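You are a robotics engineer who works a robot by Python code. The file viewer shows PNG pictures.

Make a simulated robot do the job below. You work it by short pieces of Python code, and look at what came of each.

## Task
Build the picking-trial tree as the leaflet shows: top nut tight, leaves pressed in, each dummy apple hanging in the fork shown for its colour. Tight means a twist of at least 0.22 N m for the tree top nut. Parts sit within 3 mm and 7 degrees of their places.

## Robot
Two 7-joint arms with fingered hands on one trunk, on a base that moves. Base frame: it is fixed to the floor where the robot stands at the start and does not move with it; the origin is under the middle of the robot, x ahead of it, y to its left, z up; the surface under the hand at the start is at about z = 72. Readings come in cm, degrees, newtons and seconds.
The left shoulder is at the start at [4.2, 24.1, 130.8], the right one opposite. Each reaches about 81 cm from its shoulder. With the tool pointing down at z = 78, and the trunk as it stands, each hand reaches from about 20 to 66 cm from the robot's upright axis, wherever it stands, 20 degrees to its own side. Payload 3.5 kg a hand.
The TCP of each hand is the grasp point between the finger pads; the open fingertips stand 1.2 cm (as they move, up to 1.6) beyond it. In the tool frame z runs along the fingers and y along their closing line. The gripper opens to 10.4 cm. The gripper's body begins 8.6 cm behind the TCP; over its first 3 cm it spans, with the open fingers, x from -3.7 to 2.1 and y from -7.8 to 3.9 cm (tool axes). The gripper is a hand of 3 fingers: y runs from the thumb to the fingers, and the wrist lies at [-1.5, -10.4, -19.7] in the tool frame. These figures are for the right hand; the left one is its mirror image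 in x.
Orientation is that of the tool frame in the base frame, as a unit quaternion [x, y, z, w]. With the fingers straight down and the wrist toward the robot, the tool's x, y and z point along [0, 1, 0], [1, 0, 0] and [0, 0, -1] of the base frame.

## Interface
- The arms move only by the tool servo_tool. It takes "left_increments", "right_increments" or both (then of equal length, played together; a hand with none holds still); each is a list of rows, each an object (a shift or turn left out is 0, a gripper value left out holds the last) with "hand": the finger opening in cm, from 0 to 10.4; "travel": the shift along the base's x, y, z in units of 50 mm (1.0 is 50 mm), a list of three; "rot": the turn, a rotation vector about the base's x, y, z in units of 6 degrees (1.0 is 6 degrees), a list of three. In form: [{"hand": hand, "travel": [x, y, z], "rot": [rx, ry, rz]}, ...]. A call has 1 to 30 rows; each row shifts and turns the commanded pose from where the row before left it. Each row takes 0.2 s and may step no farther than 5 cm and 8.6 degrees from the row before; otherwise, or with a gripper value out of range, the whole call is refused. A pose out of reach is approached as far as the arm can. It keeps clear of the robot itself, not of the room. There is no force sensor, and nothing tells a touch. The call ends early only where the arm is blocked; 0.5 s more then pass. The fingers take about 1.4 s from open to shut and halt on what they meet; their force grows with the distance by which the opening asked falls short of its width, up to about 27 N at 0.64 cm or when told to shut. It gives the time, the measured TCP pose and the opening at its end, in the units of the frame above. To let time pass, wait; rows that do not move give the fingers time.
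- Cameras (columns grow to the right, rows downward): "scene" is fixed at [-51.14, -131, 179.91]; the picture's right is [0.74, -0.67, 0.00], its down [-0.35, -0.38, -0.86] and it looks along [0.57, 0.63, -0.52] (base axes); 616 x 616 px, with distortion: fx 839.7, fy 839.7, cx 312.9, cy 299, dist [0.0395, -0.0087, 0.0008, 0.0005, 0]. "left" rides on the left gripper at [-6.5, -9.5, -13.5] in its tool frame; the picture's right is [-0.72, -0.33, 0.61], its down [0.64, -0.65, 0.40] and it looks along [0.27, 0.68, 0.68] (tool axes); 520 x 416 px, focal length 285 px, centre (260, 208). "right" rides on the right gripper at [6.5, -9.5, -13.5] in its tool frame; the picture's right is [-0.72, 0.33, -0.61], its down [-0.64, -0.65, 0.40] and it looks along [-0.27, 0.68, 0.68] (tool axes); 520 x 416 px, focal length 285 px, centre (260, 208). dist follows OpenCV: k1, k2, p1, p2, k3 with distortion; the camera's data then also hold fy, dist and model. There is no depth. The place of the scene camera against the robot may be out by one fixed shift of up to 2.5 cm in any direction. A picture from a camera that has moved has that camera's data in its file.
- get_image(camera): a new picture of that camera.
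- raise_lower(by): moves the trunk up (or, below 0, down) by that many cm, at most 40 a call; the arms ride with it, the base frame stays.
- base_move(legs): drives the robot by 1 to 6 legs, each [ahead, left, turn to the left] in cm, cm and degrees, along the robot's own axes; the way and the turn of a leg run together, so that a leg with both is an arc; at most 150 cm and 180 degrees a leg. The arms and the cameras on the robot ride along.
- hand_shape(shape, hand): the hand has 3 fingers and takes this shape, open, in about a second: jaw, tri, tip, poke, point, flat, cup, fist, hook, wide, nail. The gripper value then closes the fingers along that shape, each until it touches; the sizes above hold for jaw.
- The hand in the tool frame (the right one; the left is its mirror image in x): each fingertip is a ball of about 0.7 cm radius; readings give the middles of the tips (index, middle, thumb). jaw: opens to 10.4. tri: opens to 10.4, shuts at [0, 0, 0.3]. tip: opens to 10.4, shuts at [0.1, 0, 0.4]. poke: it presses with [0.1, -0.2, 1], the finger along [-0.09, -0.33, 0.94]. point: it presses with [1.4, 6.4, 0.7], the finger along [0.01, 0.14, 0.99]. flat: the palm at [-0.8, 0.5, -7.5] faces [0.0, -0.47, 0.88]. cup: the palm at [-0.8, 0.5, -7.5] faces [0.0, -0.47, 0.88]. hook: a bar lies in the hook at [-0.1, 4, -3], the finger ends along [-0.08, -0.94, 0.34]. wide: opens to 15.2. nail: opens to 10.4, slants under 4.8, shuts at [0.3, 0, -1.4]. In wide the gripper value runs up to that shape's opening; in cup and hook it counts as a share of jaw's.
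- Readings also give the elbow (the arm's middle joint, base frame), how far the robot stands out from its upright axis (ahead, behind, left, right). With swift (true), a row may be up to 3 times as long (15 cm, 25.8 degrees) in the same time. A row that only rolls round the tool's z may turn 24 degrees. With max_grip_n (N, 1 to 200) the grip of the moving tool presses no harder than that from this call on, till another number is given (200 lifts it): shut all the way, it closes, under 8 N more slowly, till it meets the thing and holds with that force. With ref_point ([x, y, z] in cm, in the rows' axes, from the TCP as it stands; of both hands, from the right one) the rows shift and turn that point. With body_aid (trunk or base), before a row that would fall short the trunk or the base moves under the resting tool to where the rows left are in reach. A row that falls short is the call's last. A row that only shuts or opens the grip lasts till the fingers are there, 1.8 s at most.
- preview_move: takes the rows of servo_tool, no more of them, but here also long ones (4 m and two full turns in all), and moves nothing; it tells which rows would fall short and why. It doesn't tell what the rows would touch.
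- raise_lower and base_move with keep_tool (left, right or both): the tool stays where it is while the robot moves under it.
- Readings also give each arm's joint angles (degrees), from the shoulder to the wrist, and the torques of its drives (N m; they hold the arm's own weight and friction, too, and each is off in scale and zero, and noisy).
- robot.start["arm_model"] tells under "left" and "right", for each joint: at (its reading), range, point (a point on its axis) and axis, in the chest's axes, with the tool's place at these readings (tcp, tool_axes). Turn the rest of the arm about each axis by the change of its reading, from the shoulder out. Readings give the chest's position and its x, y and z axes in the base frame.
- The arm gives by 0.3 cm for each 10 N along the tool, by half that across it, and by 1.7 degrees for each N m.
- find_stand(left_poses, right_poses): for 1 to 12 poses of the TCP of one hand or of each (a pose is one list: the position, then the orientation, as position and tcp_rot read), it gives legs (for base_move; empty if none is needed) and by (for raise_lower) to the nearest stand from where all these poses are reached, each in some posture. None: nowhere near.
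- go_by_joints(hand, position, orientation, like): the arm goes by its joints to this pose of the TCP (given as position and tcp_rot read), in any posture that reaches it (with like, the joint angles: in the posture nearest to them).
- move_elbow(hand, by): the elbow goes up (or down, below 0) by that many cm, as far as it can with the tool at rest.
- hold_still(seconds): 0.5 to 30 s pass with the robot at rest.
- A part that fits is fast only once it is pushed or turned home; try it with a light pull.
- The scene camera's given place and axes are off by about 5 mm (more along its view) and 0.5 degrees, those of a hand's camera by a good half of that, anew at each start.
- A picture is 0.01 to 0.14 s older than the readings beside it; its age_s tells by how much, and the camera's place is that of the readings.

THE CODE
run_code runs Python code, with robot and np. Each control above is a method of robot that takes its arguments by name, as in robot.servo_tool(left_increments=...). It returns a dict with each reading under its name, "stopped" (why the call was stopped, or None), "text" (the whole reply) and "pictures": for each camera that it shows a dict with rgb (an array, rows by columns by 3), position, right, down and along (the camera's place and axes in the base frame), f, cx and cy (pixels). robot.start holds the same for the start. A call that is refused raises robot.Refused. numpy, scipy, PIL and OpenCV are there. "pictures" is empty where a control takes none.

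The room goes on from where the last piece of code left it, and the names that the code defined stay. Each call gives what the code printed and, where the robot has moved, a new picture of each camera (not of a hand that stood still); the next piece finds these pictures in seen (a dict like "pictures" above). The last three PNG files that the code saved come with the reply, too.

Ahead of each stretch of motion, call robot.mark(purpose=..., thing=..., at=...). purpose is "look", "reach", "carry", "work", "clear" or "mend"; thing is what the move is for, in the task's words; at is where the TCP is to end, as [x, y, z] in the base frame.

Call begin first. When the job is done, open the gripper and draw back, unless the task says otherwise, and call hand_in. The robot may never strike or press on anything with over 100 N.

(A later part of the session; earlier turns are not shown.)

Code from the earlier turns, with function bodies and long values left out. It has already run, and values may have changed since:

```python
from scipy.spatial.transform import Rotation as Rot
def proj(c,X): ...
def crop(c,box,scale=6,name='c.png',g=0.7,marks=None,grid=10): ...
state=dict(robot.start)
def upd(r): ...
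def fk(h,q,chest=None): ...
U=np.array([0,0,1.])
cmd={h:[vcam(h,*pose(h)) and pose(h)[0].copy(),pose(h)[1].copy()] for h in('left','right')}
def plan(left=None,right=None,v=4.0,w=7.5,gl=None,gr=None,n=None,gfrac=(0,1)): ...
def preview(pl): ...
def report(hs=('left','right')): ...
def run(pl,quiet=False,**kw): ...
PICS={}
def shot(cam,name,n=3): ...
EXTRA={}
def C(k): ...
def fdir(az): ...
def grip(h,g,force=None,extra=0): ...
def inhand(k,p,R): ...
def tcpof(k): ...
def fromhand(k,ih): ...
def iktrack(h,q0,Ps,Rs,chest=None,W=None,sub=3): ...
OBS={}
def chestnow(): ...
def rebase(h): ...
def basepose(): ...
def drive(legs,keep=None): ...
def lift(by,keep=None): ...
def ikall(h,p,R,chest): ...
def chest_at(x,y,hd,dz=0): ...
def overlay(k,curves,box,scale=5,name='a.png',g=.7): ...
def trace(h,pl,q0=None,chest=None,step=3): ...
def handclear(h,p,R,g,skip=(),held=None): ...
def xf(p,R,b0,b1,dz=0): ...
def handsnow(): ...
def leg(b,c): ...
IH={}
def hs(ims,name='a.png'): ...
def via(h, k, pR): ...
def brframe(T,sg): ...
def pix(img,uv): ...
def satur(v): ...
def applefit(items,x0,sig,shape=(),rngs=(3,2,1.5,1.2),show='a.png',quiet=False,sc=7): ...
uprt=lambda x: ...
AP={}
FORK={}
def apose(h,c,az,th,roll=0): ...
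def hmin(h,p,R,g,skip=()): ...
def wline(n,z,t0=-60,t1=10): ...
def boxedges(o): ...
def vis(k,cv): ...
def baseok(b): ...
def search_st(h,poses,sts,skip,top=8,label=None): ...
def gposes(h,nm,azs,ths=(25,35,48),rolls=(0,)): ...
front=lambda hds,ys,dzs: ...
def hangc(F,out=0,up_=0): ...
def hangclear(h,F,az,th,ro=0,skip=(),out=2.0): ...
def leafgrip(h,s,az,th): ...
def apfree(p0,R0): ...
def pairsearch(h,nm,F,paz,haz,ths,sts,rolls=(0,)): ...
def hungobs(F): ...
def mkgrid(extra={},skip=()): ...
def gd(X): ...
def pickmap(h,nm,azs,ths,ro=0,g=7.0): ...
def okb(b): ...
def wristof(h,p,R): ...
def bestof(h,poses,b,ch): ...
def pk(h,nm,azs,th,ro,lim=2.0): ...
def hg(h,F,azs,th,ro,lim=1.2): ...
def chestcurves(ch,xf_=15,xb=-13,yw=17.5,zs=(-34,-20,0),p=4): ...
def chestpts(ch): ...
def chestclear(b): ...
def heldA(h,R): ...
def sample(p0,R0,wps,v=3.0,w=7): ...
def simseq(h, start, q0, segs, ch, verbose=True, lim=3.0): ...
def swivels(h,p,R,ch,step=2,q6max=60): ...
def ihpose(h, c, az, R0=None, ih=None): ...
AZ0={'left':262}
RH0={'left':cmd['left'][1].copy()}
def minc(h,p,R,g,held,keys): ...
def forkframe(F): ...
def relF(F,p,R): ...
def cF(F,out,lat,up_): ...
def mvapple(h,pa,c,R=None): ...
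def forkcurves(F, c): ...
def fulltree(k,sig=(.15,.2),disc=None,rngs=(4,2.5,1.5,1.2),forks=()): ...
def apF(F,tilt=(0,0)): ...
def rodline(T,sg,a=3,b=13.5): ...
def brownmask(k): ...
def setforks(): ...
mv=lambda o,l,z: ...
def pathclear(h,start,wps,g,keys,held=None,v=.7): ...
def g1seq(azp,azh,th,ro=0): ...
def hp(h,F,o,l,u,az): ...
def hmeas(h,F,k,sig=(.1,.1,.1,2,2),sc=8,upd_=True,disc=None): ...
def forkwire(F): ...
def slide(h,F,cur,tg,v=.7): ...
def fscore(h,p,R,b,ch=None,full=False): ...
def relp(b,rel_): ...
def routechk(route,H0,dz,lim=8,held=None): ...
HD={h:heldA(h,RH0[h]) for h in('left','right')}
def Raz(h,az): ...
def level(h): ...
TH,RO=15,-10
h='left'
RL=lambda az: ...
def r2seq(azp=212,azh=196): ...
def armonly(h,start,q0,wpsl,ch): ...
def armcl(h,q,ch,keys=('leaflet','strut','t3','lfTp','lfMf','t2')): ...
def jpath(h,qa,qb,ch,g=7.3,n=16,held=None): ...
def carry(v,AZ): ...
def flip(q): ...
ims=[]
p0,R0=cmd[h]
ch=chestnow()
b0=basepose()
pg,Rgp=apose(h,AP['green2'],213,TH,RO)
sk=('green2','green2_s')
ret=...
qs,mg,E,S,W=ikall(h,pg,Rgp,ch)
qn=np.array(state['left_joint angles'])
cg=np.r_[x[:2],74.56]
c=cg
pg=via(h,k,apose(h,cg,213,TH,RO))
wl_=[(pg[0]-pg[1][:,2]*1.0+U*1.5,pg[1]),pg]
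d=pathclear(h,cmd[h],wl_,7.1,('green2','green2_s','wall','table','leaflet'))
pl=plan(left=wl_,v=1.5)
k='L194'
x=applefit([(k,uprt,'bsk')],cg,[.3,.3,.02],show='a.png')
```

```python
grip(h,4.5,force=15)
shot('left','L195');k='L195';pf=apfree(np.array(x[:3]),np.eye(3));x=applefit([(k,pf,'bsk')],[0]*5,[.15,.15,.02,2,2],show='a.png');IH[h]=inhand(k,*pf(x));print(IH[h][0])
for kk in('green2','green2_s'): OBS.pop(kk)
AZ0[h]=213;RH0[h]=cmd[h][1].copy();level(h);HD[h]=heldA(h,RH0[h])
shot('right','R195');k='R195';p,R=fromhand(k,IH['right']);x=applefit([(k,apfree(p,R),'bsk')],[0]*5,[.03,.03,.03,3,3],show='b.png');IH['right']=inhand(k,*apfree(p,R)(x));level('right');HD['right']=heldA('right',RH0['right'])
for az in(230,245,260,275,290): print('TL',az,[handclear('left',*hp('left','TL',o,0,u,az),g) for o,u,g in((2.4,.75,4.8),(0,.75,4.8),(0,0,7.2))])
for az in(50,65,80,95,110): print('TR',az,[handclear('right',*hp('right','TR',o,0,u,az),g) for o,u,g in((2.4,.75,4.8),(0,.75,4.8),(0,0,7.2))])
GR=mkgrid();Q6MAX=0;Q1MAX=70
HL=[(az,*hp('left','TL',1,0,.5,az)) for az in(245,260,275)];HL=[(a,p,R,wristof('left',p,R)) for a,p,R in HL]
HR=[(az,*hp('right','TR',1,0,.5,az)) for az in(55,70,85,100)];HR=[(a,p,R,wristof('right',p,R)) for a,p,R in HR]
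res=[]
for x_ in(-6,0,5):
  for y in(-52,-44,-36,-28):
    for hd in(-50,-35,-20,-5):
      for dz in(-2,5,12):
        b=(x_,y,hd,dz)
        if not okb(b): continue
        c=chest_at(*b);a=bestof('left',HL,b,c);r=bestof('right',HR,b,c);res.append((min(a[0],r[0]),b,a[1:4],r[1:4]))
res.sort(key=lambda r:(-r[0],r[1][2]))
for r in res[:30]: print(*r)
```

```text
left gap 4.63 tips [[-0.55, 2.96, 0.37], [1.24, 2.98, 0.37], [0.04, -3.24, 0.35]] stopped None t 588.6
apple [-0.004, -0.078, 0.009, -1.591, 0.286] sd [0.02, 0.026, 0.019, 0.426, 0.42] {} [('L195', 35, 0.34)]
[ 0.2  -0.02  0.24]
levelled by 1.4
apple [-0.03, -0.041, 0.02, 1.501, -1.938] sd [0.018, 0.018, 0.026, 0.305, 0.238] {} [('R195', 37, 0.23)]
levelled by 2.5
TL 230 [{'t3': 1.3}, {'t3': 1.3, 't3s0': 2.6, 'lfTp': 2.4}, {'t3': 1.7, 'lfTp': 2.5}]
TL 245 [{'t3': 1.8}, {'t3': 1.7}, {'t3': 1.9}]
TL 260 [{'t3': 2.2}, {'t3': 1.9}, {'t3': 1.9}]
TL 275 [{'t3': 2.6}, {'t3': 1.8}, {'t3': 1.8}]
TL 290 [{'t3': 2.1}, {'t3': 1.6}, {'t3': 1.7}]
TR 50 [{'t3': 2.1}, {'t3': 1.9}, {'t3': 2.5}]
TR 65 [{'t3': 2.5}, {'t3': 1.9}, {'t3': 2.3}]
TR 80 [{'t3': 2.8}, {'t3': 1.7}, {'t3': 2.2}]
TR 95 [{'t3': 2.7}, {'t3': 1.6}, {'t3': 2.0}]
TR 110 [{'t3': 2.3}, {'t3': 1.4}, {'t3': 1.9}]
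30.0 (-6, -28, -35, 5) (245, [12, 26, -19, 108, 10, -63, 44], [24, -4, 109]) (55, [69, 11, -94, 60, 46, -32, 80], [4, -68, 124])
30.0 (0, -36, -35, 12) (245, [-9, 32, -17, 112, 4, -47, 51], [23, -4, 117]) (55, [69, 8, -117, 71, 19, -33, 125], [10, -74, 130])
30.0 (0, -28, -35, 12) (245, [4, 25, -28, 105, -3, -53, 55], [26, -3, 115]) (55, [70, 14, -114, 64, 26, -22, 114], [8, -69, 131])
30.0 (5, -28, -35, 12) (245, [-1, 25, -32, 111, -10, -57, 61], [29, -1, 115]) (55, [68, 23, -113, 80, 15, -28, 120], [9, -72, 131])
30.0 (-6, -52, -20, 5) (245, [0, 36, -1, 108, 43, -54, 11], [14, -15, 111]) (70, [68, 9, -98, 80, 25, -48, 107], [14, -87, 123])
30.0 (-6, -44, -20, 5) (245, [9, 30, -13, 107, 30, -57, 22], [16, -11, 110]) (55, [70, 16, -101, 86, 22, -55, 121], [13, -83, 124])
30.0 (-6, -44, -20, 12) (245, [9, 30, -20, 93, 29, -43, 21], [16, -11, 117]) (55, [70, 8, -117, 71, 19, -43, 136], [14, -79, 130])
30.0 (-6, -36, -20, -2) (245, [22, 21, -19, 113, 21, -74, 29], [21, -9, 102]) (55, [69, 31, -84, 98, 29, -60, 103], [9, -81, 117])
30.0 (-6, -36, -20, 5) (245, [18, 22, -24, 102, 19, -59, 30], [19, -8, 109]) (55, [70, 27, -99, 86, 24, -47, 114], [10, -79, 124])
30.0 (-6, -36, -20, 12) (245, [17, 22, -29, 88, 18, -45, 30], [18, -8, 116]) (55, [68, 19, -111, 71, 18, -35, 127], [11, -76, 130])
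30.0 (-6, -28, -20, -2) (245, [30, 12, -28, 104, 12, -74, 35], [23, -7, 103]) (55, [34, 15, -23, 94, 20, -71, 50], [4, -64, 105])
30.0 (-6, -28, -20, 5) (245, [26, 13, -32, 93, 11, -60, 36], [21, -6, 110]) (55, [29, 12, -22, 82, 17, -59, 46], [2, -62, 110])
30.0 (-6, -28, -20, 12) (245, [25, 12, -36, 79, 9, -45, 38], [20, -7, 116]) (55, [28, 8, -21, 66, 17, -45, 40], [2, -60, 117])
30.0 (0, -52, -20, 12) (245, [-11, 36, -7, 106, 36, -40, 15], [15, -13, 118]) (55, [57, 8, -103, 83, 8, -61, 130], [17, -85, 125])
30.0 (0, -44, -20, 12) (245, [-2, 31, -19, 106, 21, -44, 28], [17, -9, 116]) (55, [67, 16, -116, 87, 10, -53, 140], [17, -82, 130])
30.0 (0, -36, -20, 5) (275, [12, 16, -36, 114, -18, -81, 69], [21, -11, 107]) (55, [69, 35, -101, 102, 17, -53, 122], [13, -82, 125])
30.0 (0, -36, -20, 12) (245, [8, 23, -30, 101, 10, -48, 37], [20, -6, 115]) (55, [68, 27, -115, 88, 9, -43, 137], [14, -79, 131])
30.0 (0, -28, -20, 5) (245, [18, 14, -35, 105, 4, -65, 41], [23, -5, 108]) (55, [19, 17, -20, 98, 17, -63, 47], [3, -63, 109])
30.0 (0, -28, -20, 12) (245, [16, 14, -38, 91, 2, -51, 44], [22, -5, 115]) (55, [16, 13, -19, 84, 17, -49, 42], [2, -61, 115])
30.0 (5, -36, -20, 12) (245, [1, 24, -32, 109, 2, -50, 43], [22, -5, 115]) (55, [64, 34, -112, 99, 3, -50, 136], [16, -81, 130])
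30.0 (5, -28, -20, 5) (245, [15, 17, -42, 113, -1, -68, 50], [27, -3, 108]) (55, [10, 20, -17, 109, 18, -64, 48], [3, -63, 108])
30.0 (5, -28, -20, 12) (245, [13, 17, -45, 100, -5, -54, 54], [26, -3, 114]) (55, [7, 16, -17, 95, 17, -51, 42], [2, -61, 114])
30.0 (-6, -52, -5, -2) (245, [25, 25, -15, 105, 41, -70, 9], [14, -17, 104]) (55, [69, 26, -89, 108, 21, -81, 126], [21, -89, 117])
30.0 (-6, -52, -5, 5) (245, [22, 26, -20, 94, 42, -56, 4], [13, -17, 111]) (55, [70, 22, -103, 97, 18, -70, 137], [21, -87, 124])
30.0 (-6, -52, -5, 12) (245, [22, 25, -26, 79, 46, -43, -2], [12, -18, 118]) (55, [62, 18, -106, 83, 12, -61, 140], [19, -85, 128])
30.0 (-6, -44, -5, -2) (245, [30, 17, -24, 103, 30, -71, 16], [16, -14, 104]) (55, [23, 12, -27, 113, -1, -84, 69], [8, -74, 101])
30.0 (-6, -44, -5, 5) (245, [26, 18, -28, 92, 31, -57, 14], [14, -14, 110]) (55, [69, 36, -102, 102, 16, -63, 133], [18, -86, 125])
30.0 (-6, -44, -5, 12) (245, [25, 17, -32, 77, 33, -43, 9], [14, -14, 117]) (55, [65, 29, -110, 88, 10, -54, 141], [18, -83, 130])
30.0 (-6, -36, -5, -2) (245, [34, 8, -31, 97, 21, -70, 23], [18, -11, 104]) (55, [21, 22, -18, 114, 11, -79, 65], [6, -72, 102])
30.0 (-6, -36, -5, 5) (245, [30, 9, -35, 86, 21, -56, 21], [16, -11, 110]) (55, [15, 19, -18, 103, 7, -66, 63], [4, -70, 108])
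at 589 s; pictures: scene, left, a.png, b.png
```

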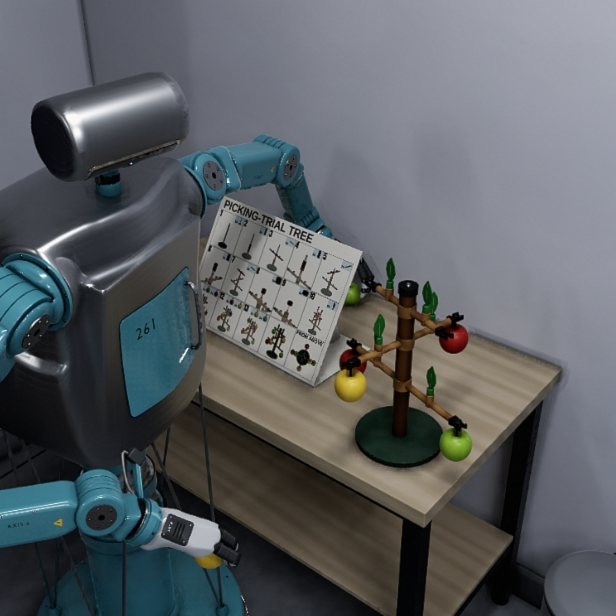

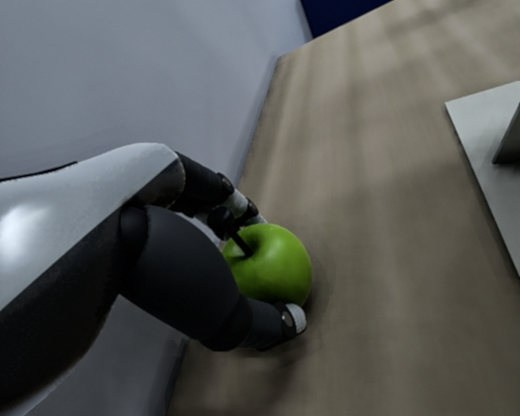

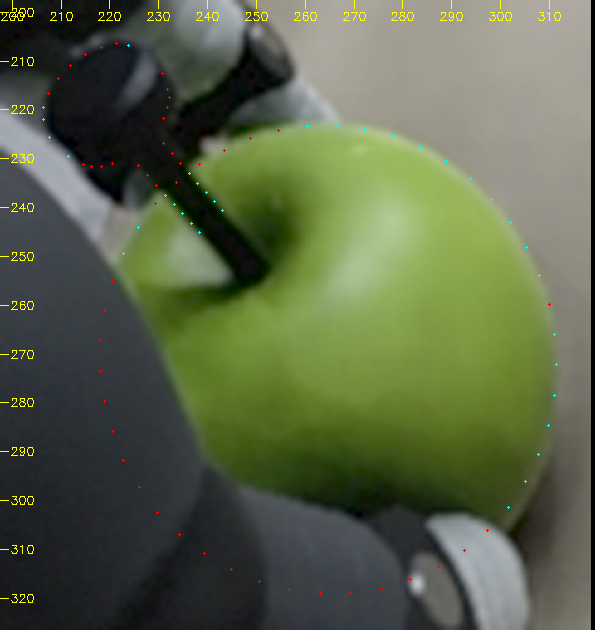

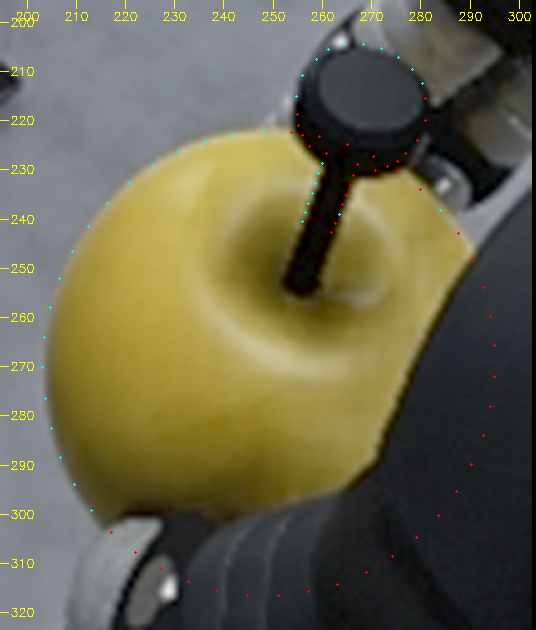

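```python
h='left';p0,R0=cmd[h];qn=np.array(state['left_joint angles']);ch=chestnow();b0=basepose()
wl_=[(p0+[-.2,-.2,3.5],R0),(p0+[-2,-1.5,12.5],R0)]
ql,pl_,_=simseq(h,cmd[h],qn,[('lift',wl_,4.8,HD[h],('table',))],ch,lim=5)
def ridez(h,q,pR,b,dz0,dz1,n=6):
    for s in np.linspace(0,1,n)[1:]:
        dz=dz0+s*(dz1-dz0);p=pR[0]+U*(dz-dz0);q=iktrack(h,q,[p]*3,[pR[1]]*3,chest_at(*b[:3],dz))[-1][0]
    return q,(p,pR[1])
for S5,DZ5 in(((0,-36,-20),8),((-3,-38,-15),8),((0,-32,-22),8)):
    q1,pl1=ridez('left',ql,pl_,b0,-12,DZ5);qr1,pr1=ridez('right',state['right_joint angles'],cmd['right'],b0,-12,DZ5);print(S5,q1.round(0),qr1.round(0))
    routechk([tuple(b0),S5],{'left':(*pl1,q1,4.8),'right':(*pr1,qr1,4.8)},DZ5,lim=10,held=HD);c5=chest_at(*S5,DZ5);print(xf(*pl1,b0,S5)[0],xf(*pr1,b0,S5)[0],chestclear((*S5,DZ5)))
    for az in(62,75):
        simseq('right',xf(*pr1,b0,S5),qr1,[('to',[hp('right','TR',9,-6,1,az),hp('right','TR',5,-.5,.8,az),hp('right','TR',2.5,0,.75,az)],4.8,HD['right'],()),('in',[hp('right','TR',0,0,.75,az)],4.8,None,())],c5,lim=4)
    pj=hp('left','TL',14,6,3,255);s=fscore('left',*pj,(*S5,DZ5),full=True);print('  left via',pj[0].round(1),s)
    simseq('left',pj,s[1],[('to',[hp('left','TL',5,.3,.8,255),hp('left','TL',2.5,0,.75,255)],4.8,HD['left'],()),('in',[hp('left','TL',0,0,.75,255)],4.8,None,())],c5,lim=4)
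jpath('left',q1,np.array(s[1],float),c5,4.8,10,HD['left'])
```

```text
lift [41, 113, -106, 82, 44, 47, 65] mg 23 err 0.0 E [53, 4, 126] body 29.7 {'wall': (2.4, 'hand'), 'leaflet': (3.5, 'hand'), 'strut': (3.2, 'hand')}
(0, -36, -20) [  36.  111. -101.   81.   40.   42.   70.] [-12.  55. -22. 128.  35. -41.  52.]
drive {('left', 'wall'): (4.4, 'hand', 0), ('base', 'dcab'): (29.8, 0), ('base', 'carton'): (28.2, 11), ('axis', 'table'): (23.3, 0), ('left', 'leaflet'): (5.3, 'held', 8)}
[ 42.04  18.91 107.34] [ 24.12 -64.59 100.07] (20.7, 't2')
   to [21, 20, -35, 95, 18, -56, 55] mg 20 err 0.0 E [3, -72, 112] body 10.0 {'t3': (0.5, 'held'), 'lfLm': (2.7, 'held')}
   in [21, 17, -36, 95, 14, -57, 57] mg 40 err 0.0 E [4, -70, 112] body 8.5 {'t3': (1.9, 'hand'), 'lfLm': (4.0, 'hand')}
   to [27, 25, -40, 90, 36, -50, 40] mg 21 err 0.0 E [4, -75, 114] body 10.9 {'t3': (0.5, 'held'), 'lfLm': (2.7, 'held')}
   in [27, 22, -41, 91, 32, -51, 43] mg 45 err 0.0 E [5, -74, 114] body 11.7 {'t3': (1.8, 'hand')}
  left via [ 44.2 -24.7 100.1] (15.6, [-17, 33, -5, 128, 15, -56, 39], [12, 3, 114], 30.0)
   to [3, 16, -21, 112, 1, -61, 39] mg 20 err 0.0 E [17, -9, 110] body 6.7 {'t3': (0.4, 'held'), 'lfLp': (2.8, 'held')}
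   in [5, 12, -23, 110, -3, -62, 40] mg 34 err 0.0 E [17, -11, 109] body 5.1 {'t3': (1.8, 'hand'), 'lfLp': (3.7, 'hand'), 'lfTp': (3.3, 'hand')}
(-3, -38, -15) [  36.  111. -101.   81.   40.   42.   70.] [-12.  55. -22. 128.  35. -41.  52.]
drive {('left', 'wall'): (4.4, 'hand', 0), ('base', 'dcab'): (29.8, 0), ('base', 'carton'): (25.0, 13), ('axis', 'table'): (23.3, 0), ('left', 'leaflet'): (5.4, 'held', 6)}
[ 34.09  20.37 107.34] [ 23.52 -64.38 100.07] (22.7, 't2')
   to [21, 19, -33, 94, 15, -57, 58] mg 19 err 0.0 E [3, -73, 112] body 9.7 {'t3': (0.5, 'held'), 'lfLm': (2.7, 'held')}
   in [22, 16, -34, 93, 11, -58, 59] mg 39 err 0.0 E [4, -72, 112] body 8.2 {'t3': (1.9, 'hand'), 'lfLm': (4.0, 'hand')}
   to [27, 25, -38, 89, 33, -51, 44] mg 21 err 0.0 E [5, -76, 114] body 11.0 {'t3': (0.5, 'held'), 'lfLm': (2.7, 'held')}
   in [27, 22, -39, 89, 29, -52, 46] mg 45 err 0.0 E [5, -75, 114] body 11.5 {'t3': (1.8, 'hand')}
  left via [ 44.2 -24.7 100.1] (24.1, [-6, 32, -8, 120, 23, -56, 30], [10, 0, 113], 30.2)
   to [10, 14, -21, 103, 7, -59, 32] mg 29 err 0.0 E [15, -11, 110] body 6.9 {'t3': (0.4, 'held'), 'lfLp': (2.8, 'held')}
   in [11, 11, -23, 102, 3, -59, 33] mg 34 err 0.0 E [15, -13, 110] body 5.1 {'t3': (1.8, 'hand'), 'lfLp': (3.7, 'hand'), 'lfTp': (3.3, 'hand')}
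(0, -32, -22) [  36.  111. -101.   81.   40.   42.   70.] [-12.  55. -22. 128.  35. -41.  52.]
drive {('left', 'wall'): (4.4, 'hand', 0), ('base', 'dcab'): (29.8, 0), ('base', 'carton'): (28.9, 13), ('axis', 'table'): (23.3, 0), ('left', 'leaflet'): (5.4, 'held', 9)}
[ 43.93  21.41 107.34] [ 23.1  -61.41 100.07] (22.0, 't2')
   to [25, 23, -36, 91, 25, -53, 50] mg 20 err 0.0 E [3, -70, 114] body 10.9 {'t3': (0.5, 'held'), 'lfLm': (2.7, 'held')}
   in [25, 20, -37, 91, 21, -54, 53] mg 43 err 0.0 E [3, -68, 113] body 10.4 {'t3': (1.9, 'hand'), 'lfLm': (4.0, 'hand')}
   to [31, 27, -41, 85, 44, -48, 33] mg 21 err 0.0 E [4, -73, 116] body 11.1 {'t3': (0.5, 'held'), 'lfLm': (2.7, 'held')}
   in [31, 25, -42, 86, 40, -49, 37] mg 48 err 0.0 E [4, -71, 115] body 13.2 {'t3': (1.8, 'hand')}
  left via [ 44.2 -24.7 100.1] (15.3, [-13, 32, -12, 129, 8, -60, 45], [14, 5, 113], 29.5)
   to [6, 14, -25, 109, -4, -63, 45] mg 20 err 0.0 E [19, -7, 110] body 5.9 {'t3': (0.4, 'held'), 'lfLp': (2.8, 'held')}
   in [8, 11, -27, 107, -7, -63, 46] mg 34 err 0.0 E [19, -9, 109] body 4.3 {'t3': (1.8, 'hand'), 'lfLp': (3.7, 'hand'), 'lfTp': (3.3, 'hand')}
   [ 44.  21. 107.] [ 0.12 -0.29 -0.95] E [ 18.  18. 145.] leaflet 12.2
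   [ 46.  13. 101.] [ 0.02 -0.29 -0.96] E [ 22.  18. 142.] leaflet 6.1
   [47.  4. 97.] [-0.05 -0.28 -0.96] E [ 24.  17. 138.] leaflet 3.8
   [46. -5. 94.] [-0.09 -0.28 -0.95] E [ 26.  16. 134.] leaflet 3.6
   [ 45. -13.  92.] [-0.09 -0.3  -0.95] E [ 26.  14. 130.] strut 4.6
   [ 44. -20.  93.] [-0.07 -0.31 -0.95] E [ 25.  13. 125.] strut 6.3
   [ 43. -25.  95.] [-0.03 -0.33 -0.94] E [ 24.  11. 121.] leaflet 8.1
   [ 44. -28.  97.] [ 0.02 -0.34 -0.94] E [ 21.   9. 118.] t3 7.6
   [ 44. -27.  99.] [ 0.07 -0.32 -0.95] E [ 18.   7. 115.] t3 7.9
   [ 44. -25. 100.] [ 0.09 -0.27 -0.96] E [ 14.   5. 113.] leaflet 10.2
at 589 s; pictures: none, as the robot has not moved
```

```python
S5,DZ5=(-3,-38,-15),8
wl_=[(p0+[-.2,-.2,3.5],R0),(p0+[-1.5,-1.5,12.5],R0)]
robot.mark(purpose='carry',thing='green dummy apple to the top left fork and yellow one to the top right fork',at=[48.2,-36.9,97.7])
run(plan(left=wl_,v=2.5))
shot('left','L196');k='L196';p,R=fromhand(k,IH[h]);x=applefit([(k,apfree(p,R),'bsk')],[0]*5,[.05,.05,.05,3,3],show='a.png')
lift(20)
for h_ in('left','right'): rebase(h_)
routechk([tuple(basepose()),S5],handsnow(),DZ5,lim=10,held=HD)
```

```text
left read [73.19 -8.69 87.39] read-cmd [0.08 0.07 0.05] rot err [-0.1  -0.21 -0.27] gap 4.7 q [38.7, 111.7, -105.0, 79.6, 44.7, 48.1, 65.6] elbow [53.35, 4.01, 125.77]
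apple [-0.007, 0.034, -0.007, -0.266, -1.38] sd [0.028, 0.031, 0.034, 0.365, 0.487] {} [('L196', 32, 0.34)]
trunk None [4.18, -16.12, 138.75] 1.5930279080275864 [-48.3, 27.1] t 593.6
left read [ 73.09  -8.62 107.15] read-cmd [-0.02  0.14 -0.19] rot err [-0.19  0.02 -0.27] gap 4.7 q [20.7, 109.1, -92.5, 78.8, 47.8, 45.7, 66.9] elbow [53.29, 5.15, 145.66]
right read [ -0.56 -52.78  99.97] read-cmd [-0.04  0.08 -0.1 ] rot err [0.11 0.03 0.03] gap 4.72 q [-12.7, 51.8, -19.5, 127.0, 37.9, -42.5, 46.8] elbow [-38.76, -34.57, 119.2]
drive {('left', 'wall'): (3.9, 'hand', 0), ('base', 'dcab'): (29.8, 0), ('base', 'carton'): (25.0, 13), ('axis', 'table'): (23.3, 0), ('left', 'leaflet'): (5.2, 'held', 7)}
at 594 s; pictures: scene, right, left, a.png
```

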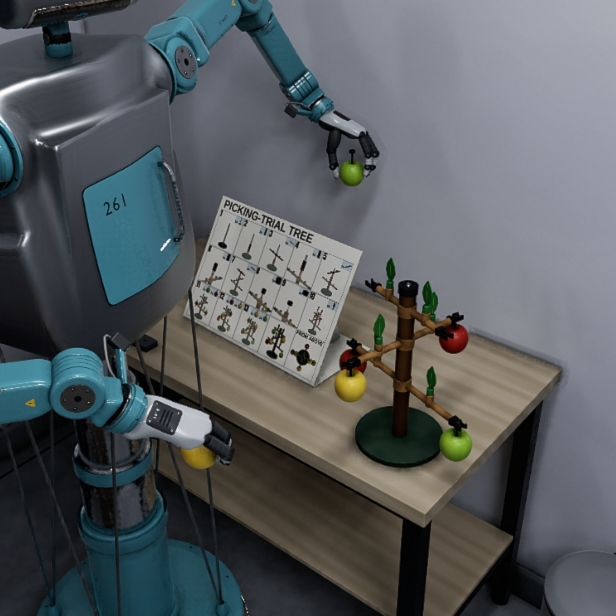

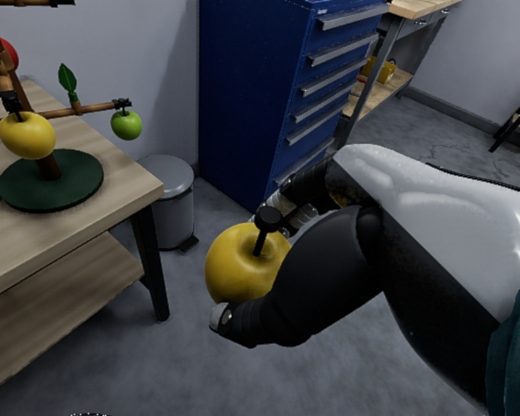

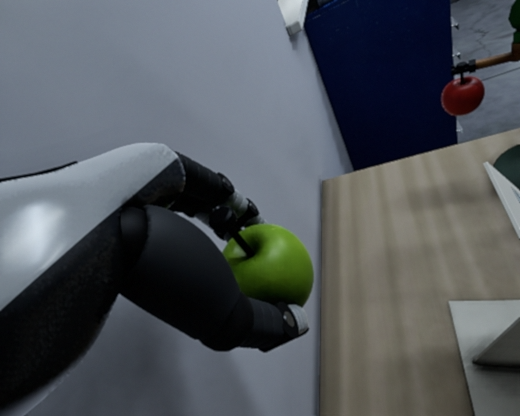

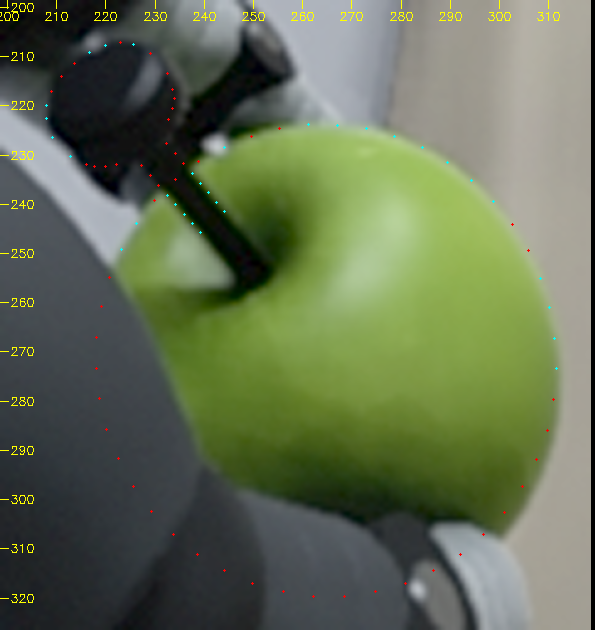

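```python
shot('left','L197')
for k in('L195','L196','L197'):
    p,R=fromhand(k,IH[h]);x=applefit([(k,apfree(p,R),'bsk')],[0]*5,[.08,.08,.08,3,3],show=None);ih=inhand(k,*apfree(p,R)(x));print(k,ih[0].round(2),ih[1][:,2].round(3),PICS[k]['tips'])
hs([crop(PICS[k],(195,190,325,345),4.5,None,g=.6) for k in('L195','L196','L197')],'a.png')
```

```text
apple [-0.027, 0.033, 0.054, -0.252, -0.51] sd [0.03, 0.039, 0.048, 0.441, 0.58] {} [('L195', 35, 0.35)]
L195 [ 0.18 -0.05  0.19] [-0.25  0.14 -0.96] [[-0.55, 2.96, 0.37], [1.24, 2.98, 0.37], [0.04, -3.24, 0.35]]
apple [-0.041, 0.059, 0.013, -0.28, -1.317] sd [0.038, 0.044, 0.049, 0.385, 0.556] {} [('L196', 32, 0.33)]
L196 [ 0.19 -0.09  0.22] [-0.26  0.14 -0.96] [[-0.63, 2.91, 0.33], [1.13, 2.99, 0.47], [-0.04, -3.34, 0.28]]
apple [-0.042, 0.064, -0.006, 0.45, -1.149] sd [0.038, 0.045, 0.05, 0.452, 0.561] {} [('L197', 31, 0.32)]
L197 [ 0.2  -0.09  0.24] [-0.26  0.15 -0.95] [[-0.58, 2.99, 0.4], [1.13, 2.99, 0.47], [-0.07, -3.45, 0.36]]
at 594 s; pictures: a.png
```

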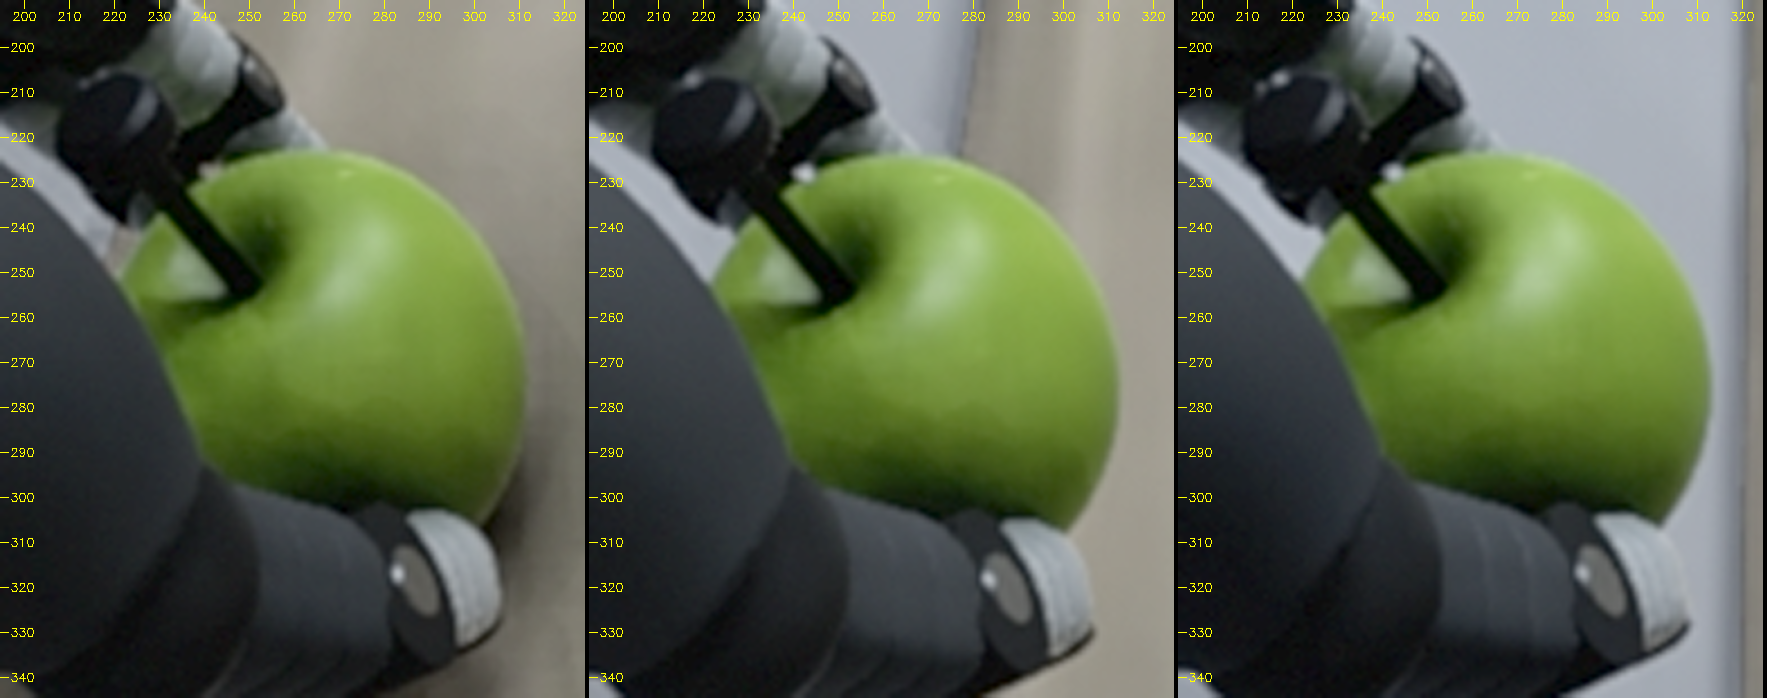

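```python
IH[h]=ih;level(h);HD[h]=heldA(h,RH0[h])
drive([leg(basepose(),S5)])
for h_ in('left','right'): rebase(h_)
shot('left','L198');shot('right','R198');shot('scene','S198')
c5=chestnow();q1=np.array(state['left_joint angles'])
for P_,az in(((37,-14,100),262),((38,-20,101),258),((36,-16,103),262)):
    pj=(np.array(P_,float),Raz('left',az));b=(*basepose(),8);s=fscore('left',*pj,b,c5,full=True);print(P_,s)
    qs,mg,E,S,W=ikall('left',*pj,c5)
    for i in range(0,72,2):
        if mg[i]>8 and qs[i,5]<0 and E[i,1]>-8 and qs[i,0]<70:
            q,_,inf=simseq('left',pj,qs[i],[('to',[hp('left','TL',9,2,1.5,256),hp('left','TL',5,.3,.8,255),hp('left','TL',2.5,0,.75,255)],4.8,None,()),('in',[hp('left','TL',0,0,.75,255)],4.8,None,())],c5,verbose=False,lim=4)
            zs=[fk('left',q1+(qs[i]-q1)*t,c5)[0] for t in np.linspace(0,1,12)]
            print('   ',qs[i].round(0),E[i].round(0),'minz',np.min(zs,0)[2].round(0),'maxx',np.max(zs,0)[0].round(0),inf[0][3],*inf[1][1:10])
```

```text
levelled by 1.2
base [  3.81 -15.71 -66.8 ] -> [ -2.79 -37.49 -14.6 ] stopped None chest [-1.86, -38.19, 138.83] t 596.2
left read [ 34.45  20.96 107.35] read-cmd [ 0.38 -0.64  0.2 ] rot err [-0.03 -0.11 -0.01] gap 4.72 q [20.7, 109.1, -92.5, 78.8, 47.8, 45.7, 66.9] elbow [10.81, 13.97, 145.5]
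right read [ 24.05 -64.35  99.91] read-cmd [ 0.23 -0.69 -0.06] rot err [ 0.03 -0.07 -0.08] gap 4.72 q [-12.7, 51.8, -19.5, 127.0, 37.9, -42.6, 46.8] elbow [-14.17, -83.66, 119.39]
(37, -14, 100) (14.8, [-35, 35, 14, 129, 31, -46, 28], [-1, 5, 118], 26.8)
    [-35.  35.  14. 129.  31. -46.  28.] [ -1.   5. 118.] minz 94.0 maxx 39.0 17 [11, 9, -22, 101, 5, -59, 31] mg 32 err 0.0 E [15, -14, 110] body 4.4
    [-37.  44.  10. 129.  26. -41.  40.] [  1.   8. 120.] minz 94.0 maxx 38.0 17 [14, 15, -27, 101, 6, -58, 39] mg 38 err 0.0 E [16, -11, 110] body 7.0
    [-39.  52.   7. 129.  19. -38.  53.] [  3.  10. 123.] minz 94.0 maxx 37.0 17 [17, 20, -33, 101, 6, -58, 46] mg 43 err 0.0 E [18, -10, 111] body 9.4
    [-40.  61.   3. 129.  11. -35.  68.] [  6.  12. 126.] minz 94.0 maxx 37.0 17 [20, 24, -39, 101, 7, -57, 52] mg 43 err 0.0 E [20, -8, 113] body 11.0
    [-41.  70.  -2. 129.   1. -34.  85.] [  9.  13. 129.] minz 94.0 maxx 37.0 17 [23, 27, -44, 101, 8, -56, 58] mg 43 err 0.0 E [21, -7, 114] body 11.9
    [-38.  78. -10. 129.  -9. -35. 101.] [ 12.  14. 132.] minz 94.0 maxx 37.0 17 [25, 29, -48, 101, 8, -56, 61] mg 43 err 0.0 E [22, -6, 114] body 12.5
    [ -6.  87. -45. 129. -18. -37. 117.] [ 15.  13. 135.] minz 94.0 maxx 37.0 17 [32, 33, -58, 101, 9, -55, 70] mg 43 err 0.0 E [24, -5, 117] body 13.9
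    [-25.  11.  25. 129.  37. -62.  -1.] [ -3.  -6. 111.] minz 94.0 maxx 43.0 17 [7, -8, -5, 101, 1, -60, 9] mg 15 err 0.0 E [11, -21, 109] body -4.1
    [-29.  19.  21. 129.  37. -56.   8.] [ -3.  -2. 113.] minz 94.0 maxx 42.0 17 [8, -2, -11, 101, 2, -60, 16] mg 21 err 0.0 E [12, -18, 109] body -1.1
    [-32.  27.  17. 129.  35. -51.  17.] [ -2.   2. 115.] minz 94.0 maxx 40.0 17 [9, 4, -16, 101, 4, -59, 24] mg 27 err 0.0 E [13, -16, 109] body 1.7
(38, -20, 101) (12.8, [-24, 34, 3, 131, 25, -53, 31], [2, 3, 115], 30.1)
    [-24.  34.   3. 131.  25. -53.  31.] [  2.   3. 115.] minz 93.0 maxx 39.0 17 [12, 10, -22, 101, 5, -59, 32] mg 33 err 0.0 E [15, -13, 110] body 4.8
    [-24.  43.  -2. 131.  21. -50.  42.] [  4.   6. 118.] minz 93.0 maxx 38.0 17 [14, 15, -28, 101, 6, -58, 40] mg 38 err 0.0 E [16, -11, 111] body 7.4
    [-24.  52.  -7. 131.  17. -47.  54.] [  7.   9. 120.] minz 93.0 maxx 38.0 17 [17, 20, -34, 101, 7, -58, 46] mg 43 err 0.0 E [18, -9, 112] body 9.6
    [-21.  60. -14. 131.  11. -44.  67.] [  9.  10. 123.] minz 94.0 maxx 38.0 17 [20, 24, -40, 101, 7, -57, 53] mg 43 err 0.0 E [20, -8, 113] body 11.1
    [-14.  69. -25. 131.   5. -43.  80.] [ 12.  12. 126.] minz 94.0 maxx 38.0 17 [24, 28, -46, 101, 8, -56, 60] mg 43 err 0.0 E [21, -7, 114] body 12.3
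    [  3.  76. -46. 131.  -2. -43.  94.] [ 16.  12. 129.] minz 94.0 maxx 38.0 17 [32, 33, -57, 101, 9, -55, 70] mg 43 err 0.0 E [24, -5, 117] body 13.8
    [ 42.  79. -89. 131.  -8. -44. 108.] [ 19.  11. 132.] minz 94.0 maxx 38.0 17 [54, 39, -88, 101, 9, -52, 95] mg 43 err 0.0 E [30, -4, 123] body 16.0
    [-22.  17.  12. 131.  28. -62.  11.] [ -0.  -4. 111.] minz 93.0 maxx 41.0 17 [8, -2, -11, 101, 3, -60, 17] mg 21 err 0.0 E [12, -18, 109] body -1.0
    [-23.  25.   7. 131.  27. -57.  21.] [  1.  -0. 113.] minz 93.0 maxx 39.0 17 [10, 4, -17, 101, 4, -59, 25] mg 27 err 0.0 E [13, -16, 109] body 2.0
(36, -16, 103) (7.2, [-34, 33, 14, 137, 29, -53, 30], [-1, 4, 117], 27.3)
at 596 s; pictures: scene, right, left
```

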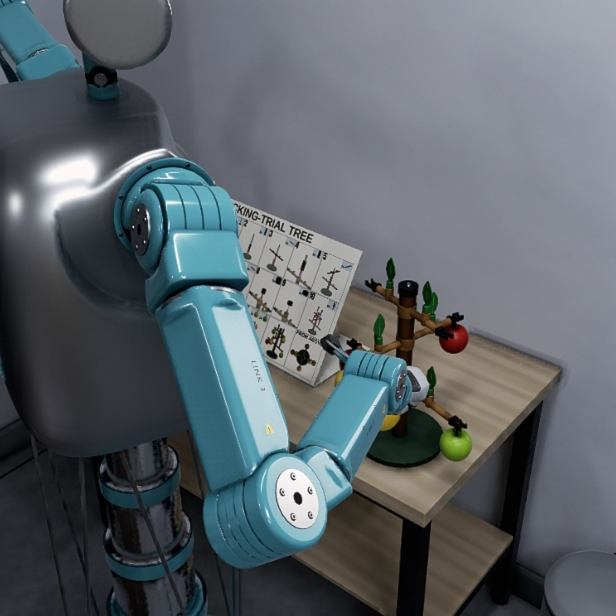

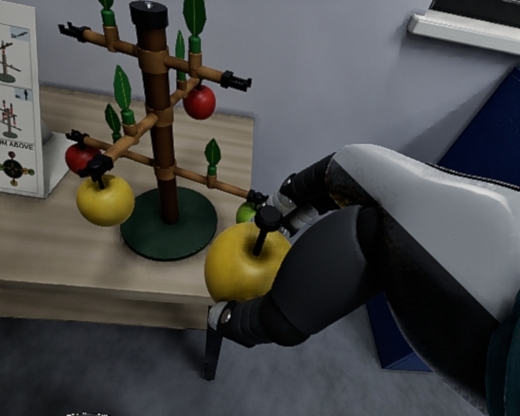

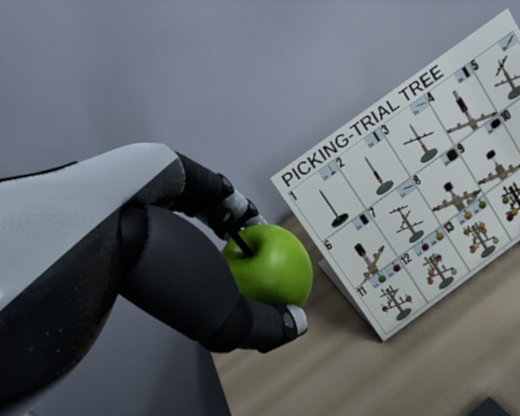

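```python
pj=(np.array([39.,-17,97.5]),Raz('left',258));qs,mg,E,S,W=ikall('left',*pj,c5);i=int(np.argmin(np.abs(qs-[-22,54,-8,125,18,-43,56]).sum(1)));print(qs[i].round(0),E[i].round(0))
jpath('left',q1,qs[i],c5,4.8,8,HD['left'])
r=upd(robot.go_by_joints(hand='left',position=[float(x) for x in pj[0]],orientation=[float(x) for x in Rot.from_matrix(pj[1]).as_quat()],like=[float(x) for x in qs[i]]))
print(r['stopped'],state['t']);cmd['left']=[pj[0].copy(),pj[1].copy()];report();print(state['chest position'])
shot('left','L199');shot('right','R199')
for h,k,nm in(('left','L199','a.png'),('right','R199','b.png')):
    fulltree(k,disc=lambda u,v:(u>0));print(tcpof(k)[0],cmd[h][0])
    p,R=fromhand(k,IH[h]);x=applefit([(k,apfree(p,R),'bsk')],[0]*5,[.03,.03,.03,3,3],show=nm);IH[h]=inhand(k,*apfree(p,R)(x));level(h);HD[h]=heldA(h,RH0[h])
ims=[]
for k,F in(('L199','TL'),('R199','TL'),('R199','TR')):
    u=proj(C(k),FORK[F][0])
    if 0<u[0]<520 and 0<u[1]<416: ims.append(overlay(k,forkwire(F),(u[0]-30,u[1]-25,u[0]+30,u[1]+25),9,None,.45))
hs(ims,'c.png')
```

```text
[-26.  53.  -7. 122.  18. -36.  52.] [  6.   9. 121.]
   [ 35.  21. 107.] [ 0.15 -0.27 -0.95] E [ 11.  14. 146.] leaflet 19.7
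   [ 37.  12. 101.] [ 0.04 -0.32 -0.95] E [ 14.  14. 142.] leaflet 14.0
   [37.  3. 96.] [-0.03 -0.35 -0.94] E [ 15.  14. 138.] strut 11.4
   [37. -5. 93.] [-0.07 -0.36 -0.93] E [ 15.  13. 134.] strut 10.5
   [ 37. -12.  93.] [-0.07 -0.38 -0.92] E [ 14.  12. 130.] strut 10.8
   [ 38. -17.  94.] [-0.04 -0.37 -0.93] E [ 13.  11. 126.] strut 11.5
   [ 38. -18.  95.] [ 0.03 -0.35 -0.94] E [ 10.  10. 123.] strut 12.0
   [ 39. -17.  97.] [ 0.1  -0.28 -0.95] E [  6.   9. 121.] strut 12.6
Traceback (most recent call last):
  File "code416", line 3, in <module>
    r=upd(robot.go_by_joints(hand='left',position=[float(x) for x in pj[0]],orientation=[float(x) for x in Rot.from_matrix(pj[1]).as_quat()],like=[float(x) for x in qs[i]]))
          ~~~~~~~~~~~~~~~~~~^^^^^^^^^^^^^^^^^^^^^^^^^^^^^^^^^^^^^^^^^^^^^^^^^^^^^^^^^^^^^^^^^^^^^^^^^^^^^^^^^^^^^^^^^^^^^^^^^^^^^^^^^^^^^^^^^^^^^^^^^^^^^^^^^^^^^^^^^^^^^^^^
Refused: it found no way there; nothing moved
at 596 s; pictures: scene
```

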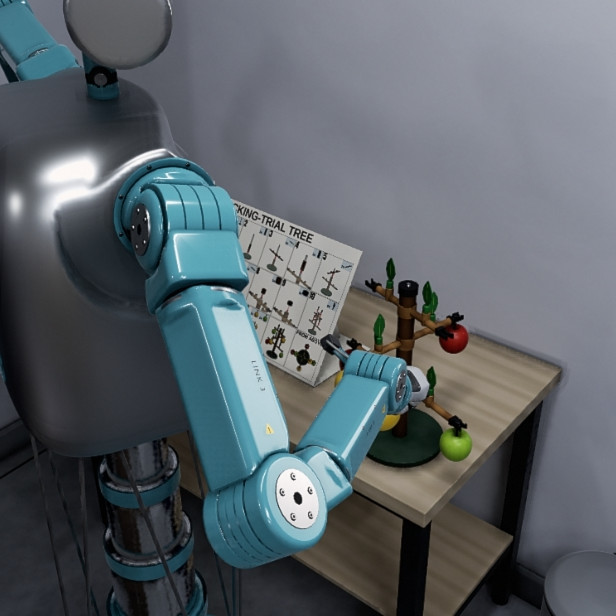

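```python
h='left';AZL=255
endL=[hp(h,'TL',9,2,1.0,AZL+1),hp(h,'TL',5,.3,.85,AZL),hp(h,'TL',2.6,0,.85,AZL)]
qt=qs[i];jl=[fk(h,q1+(qt-q1)*t,c5)[:2] for t in(.15,.3,.45,.6,.8)]
cand={'jl':jl+endL,'dip':[(np.array([37,6,97.]),Raz(h,262)),(np.array([40,-12,95.]),Raz(h,258))]+endL,'str':[(np.array([39,0,102.]),Raz(h,262))]+endL,
 'dip2':[(np.array([37,8,94.]),Raz(h,262)),(np.array([40,-12,92.]),Raz(h,258))]+endL,
 'rot':[(np.array([37,6,97.]),Raz(h,245)),(np.array([40,-12,95.]),Raz(h,240))]+endL}
for nm,w in cand.items():
    print(nm);simseq(h,cmd[h],q1,[('to',w,4.8,HD[h],()),('in',[hp(h,'TL',0,0,.75,AZL)],4.8,None,())],c5,lim=4)
pl=plan(left=cand['dip'],v=3.5);preview(pl);trace(h,pl,step=1)
```

```text
jl
   to [96, 23, -147, 104, 164, 47, -26] mg 0 err 8.0 E [36, -13, 139] body 13.5 {'t3': (0.4, 'held'), 'lfLp': (2.9, 'held')}
   in [96, 18, -147, 103, 164, 48, -24] mg 0 err 9.6 E [36, -15, 139] body 16.1 {'t3': (1.9, 'hand'), 'lfLp': (3.7, 'hand'), 'lfTp': (3.6, 'hand')}
dip
   to [96, 23, -147, 104, 164, 47, -26] mg 0 err 7.9 E [36, -13, 139] body 15.7 {'t3': (0.4, 'held'), 'lfLp': (2.9, 'held')}
   in [96, 18, -147, 103, 164, 48, -24] mg 0 err 9.6 E [36, -15, 139] body 16.1 {'t3': (1.9, 'hand'), 'lfLp': (3.7, 'hand'), 'lfTp': (3.6, 'hand')}
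str
   to [96, 23, -147, 104, 164, 47, -25] mg 0 err 8.3 E [36, -13, 139] body 16.9 {'t3': (0.4, 'held'), 'lfLp': (2.9, 'held')}
   in [96, 18, -147, 103, 164, 48, -24] mg 0 err 9.6 E [36, -15, 139] body 16.1 {'t3': (1.9, 'hand'), 'lfLp': (3.7, 'hand'), 'lfTp': (3.6, 'hand')}
dip2
   to [96, 23, -147, 104, 164, 47, -27] mg 0 err 7.5 E [36, -12, 138] body 15.8 {'t3': (0.4, 'held'), 'lfLp': (2.9, 'held')}
   in [96, 18, -147, 103, 164, 48, -24] mg 0 err 9.5 E [36, -15, 139] body 16.1 {'t3': (1.9, 'hand'), 'lfLp': (3.7, 'hand'), 'lfTp': (3.6, 'hand')}
rot
   to [96, 23, -147, 104, 164, 47, -25] mg 0 err 8.3 E [36, -13, 139] body 16.6 {'t3': (0.4, 'held'), 'lfLp': (2.9, 'held')}
   in [96, 18, -147, 103, 164, 48, -24] mg 0 err 9.6 E [36, -15, 139] body 16.1 {'t3': (1.9, 'hand'), 'lfLp': (3.7, 'hand'), 'lfTp': (3.6, 'hand')}
left hand would fall short: row 17, 18, 19, 20 (row 17: joint 3, 5 at its end (1 is at the shoulder); short by 2.4 cm and 1.0 degrees; another posture of the arm reaches the last pose; with body_aid the robot looks for a place from which the rows are in reach)
left fingertips at the last pose, as now bent (base frame): [[51.1, -38.3, 98.1], [51.5, -36.7, 97.6], [45.1, -36.3, 97.1]]
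   [ 35.  20. 107.] [ 21. 109. -93.  80.  49.  45.  65.] 0.0 [ 11.  14. 145.]
   [ 35.  19. 105.] [ 22. 107. -93.  82.  50.  42.  62.] 0.0 [ 11.  14. 144.]
   [ 35.  16. 103.] [ 24. 105. -94.  85.  54.  38.  57.] 0.0 [ 12.  14. 143.]
   [ 36.  14. 101.] [ 26. 102. -95.  88.  58.  34.  50.] 0.0 [ 12.  14. 142.]
   [36. 11. 99.] [ 29. 100. -96.  91.  63.  30.  43.] 0.0 [ 12.  14. 141.]
   [37.  8. 97.] [ 31.  98. -97.  95.  71.  26.  33.] 0.0 [ 13.  14. 140.]
   [37.  5. 97.] [ 33.  96. -97.  99.  82.  23.  21.] 0.0 [ 13.  14. 139.]
   [38.  1. 96.] [ 35.  94. -97. 103.  95.  21.   7.] 0.0 [ 14.  14. 138.]
   [38. -2. 96.] [ 36.  92. -96. 106. 110.  21. -10.] 0.0 [ 15.  14. 137.]
   [39. -5. 95.] [ 36.  89. -95. 109. 125.  21. -25.] 0.0 [ 15.  13. 136.]
   [39. -9. 95.] [ 38.  85. -95. 111. 138.  24. -39.] 0.0 [ 17.  13. 134.]
   [ 40. -12.  95.] [ 41.  81. -95. 113. 149.  26. -50.] 0.0 [ 18.  12. 133.]
   [ 41. -15.  95.] [ 44.  77. -96. 114. 158.  30. -58.] 0.0 [ 19.  11. 132.]
   [ 42. -18.  96.] [ 48.  73. -98. 115. 164.  33. -64.] 0.6 [ 21.  10. 131.]
   [ 44. -21.  97.] [  58.   69. -105.  114.  164.   37.  -65.] 2.7 [ 23.   8. 131.]
   [ 45. -24.  97.] [  70.   62. -117.  114.  164.   40.  -61.] 3.9 [ 27.   6. 132.]
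   [ 46. -27.  98.] [  82.   54. -130.  112.  164.   43.  -52.] 4.4 [ 30.   2. 134.]
   [ 47. -30.  98.] [  91.   42. -141.  109.  164.   45.  -40.] 4.8 [ 34.  -3. 136.]
   [ 48. -34.  98.] [  96.   30. -147.  106.  164.   45.  -28.] 6.2 [ 36.  -9. 138.]
   [ 48. -36.  98.] [  96.   25. -147.  104.  164.   46.  -25.] 8.0 [ 36. -12. 139.]
   [ 48. -37.  98.] [  96.   23. -147.  104.  164.   47.  -25.] 8.7 [ 36. -13. 139.]
at 596 s; pictures: scene
```

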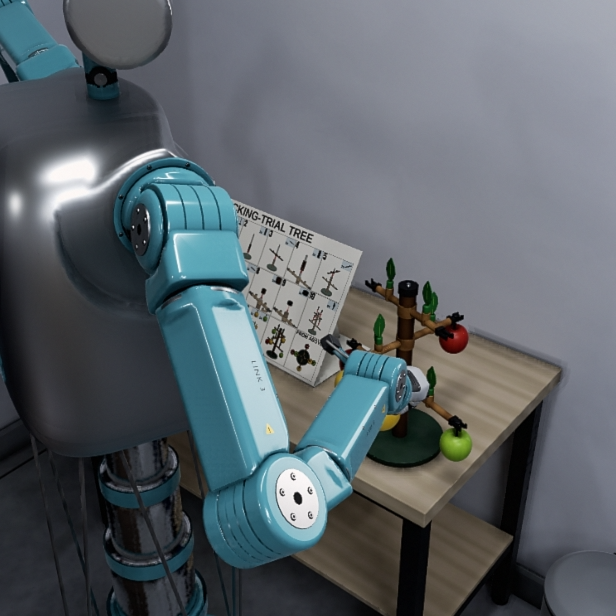

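```python
pj=(np.array([39.,-18,94.]),Raz('left',257));qs,mg,E,S,W=ikall('left',*pj,c5);i=int(np.argmin(np.abs(qs-[-18,54,-14,116,16,-33,55]).sum(1)));print(qs[i].round(0),E[i].round(0))
jpath('left',q1,qs[i],c5,4.8,8,HD['left'])
endL=[hp(h,'TL',9,2.5,.3,AZL+1),hp(h,'TL',5,.3,.85,AZL),hp(h,'TL',2.6,0,.85,AZL)]
simseq(h,pj,qs[i],[('to',endL,4.8,HD[h],()),('in',[hp(h,'TL',0,0,.75,AZL)],4.8,None,())],c5,lim=4)
r=upd(robot.go_by_joints(hand='left',position=[float(x) for x in pj[0]],orientation=[float(x) for x in Rot.from_matrix(pj[1]).as_quat()],like=[float(x) for x in qs[i]]))
print(r['stopped'],state['t']);cmd['left']=[pj[0].copy(),pj[1].copy()];report();print(state['chest position'])
shot('left','L199');shot('right','R199')
for h,k,nm in(('left','L199','a.png'),('right','R199','b.png')):
    fulltree(k,disc=lambda u,v:(u>0));print(tcpof(k)[0],cmd[h][0])
    p,R=fromhand(k,IH[h]);x=applefit([(k,apfree(p,R),'bsk')],[0]*5,[.03,.03,.03,3,3],show=nm);IH[h]=inhand(k,*apfree(p,R)(x));level(h);HD[h]=heldA(h,RH0[h])
ims=[]
for k,F in(('L199','TL'),('R199','TL'),('R199','TR')):
    u=proj(C(k),FORK[F][0])
    if 0<u[0]<520 and 0<u[1]<416: ims.append(overlay(k,forkwire(F),(u[0]-30,u[1]-25,u[0]+30,u[1]+25),9,None,.45))
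hs(ims,'c.png')
```

```text
[-20.  53. -16. 116.  12. -32.  58.] [  8.   9. 120.]
   [ 35.  21. 107.] [ 0.15 -0.27 -0.95] E [ 11.  14. 146.] leaflet 19.7
   [ 36.  13. 101.] [ 0.04 -0.31 -0.95] E [ 13.  14. 142.] leaflet 14.3
   [37.  4. 96.] [-0.05 -0.33 -0.94] E [ 15.  14. 138.] strut 11.6
   [37. -4. 92.] [-0.09 -0.35 -0.93] E [ 15.  13. 134.] strut 10.4
   [ 37. -10.  91.] [-0.09 -0.35 -0.93] E [ 15.  12. 130.] strut 10.4
   [ 37. -15.  91.] [-0.05 -0.35 -0.94] E [ 13.  11. 126.] strut 10.6
   [ 38. -18.  92.] [ 0.02 -0.33 -0.94] E [ 11.  10. 123.] strut 10.7
   [ 39. -18.  94.] [ 0.09 -0.29 -0.95] E [  8.   9. 120.] strut 10.6
   to [18, 27, -36, 102, 10, -56, 49] mg 28 err 0.0 E [19, -6, 113] body 12.0 {'t3': (0.4, 'held'), 'lfLp': (2.9, 'held')}
   in [19, 23, -38, 101, 7, -57, 50] mg 43 err 0.0 E [19, -8, 112] body 10.6 {'t3': (1.9, 'hand'), 'lfLp': (3.7, 'hand'), 'lfTp': (3.6, 'hand')}
None 600.2
left read [ 39.1  -17.96  93.97] read-cmd [ 0.1   0.04 -0.03] rot err [-0.11 -0.18 -0.12] gap 4.69 q [-20.1, 52.3, -15.8, 115.9, 12.7, -31.7, 56.0] elbow [7.39, 8.79, 119.88]
right read [ 24.05 -64.39  99.95] read-cmd [ 0.   -0.04  0.04] rot err [-0.18 -0.01  0.08] gap 4.72 q [-12.8, 51.8, -19.5, 127.1, 37.9, -42.6, 46.9] elbow [-14.17, -83.66, 119.39]
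[-2.0, -38.06, 138.88]
locate L199 [ 0.39  0.15 -0.03 -0.26  0.47 -0.03] [117, 58, 31, 0, 0, 10] med 0.2
[ 38.82 -18.15  93.79] [ 39. -18.  94.]
apple [-0.003, -0.01, 0.017, -0.128, -2.999] sd [0.024, 0.013, 0.022, 0.208, 0.391] {} [('L199', 39, 0.3)]
levelled by 3.0
locate R199 [ 0.02  0.26  0.08 -0.39  0.08 -0.09] [41, 88, 59, 50, 66, 46] med 0.21
[ 23.93 -64.42  99.73] [ 24.05 -64.35  99.91]
apple [0.001, -0.021, 0.039, -0.193, -1.508] sd [0.022, 0.013, 0.026, 0.199, 0.303] {} [('R199', 44, 0.41)]
levelled by 1.5
at 600 s; pictures: scene, left, a.png, b.png, c.png
```

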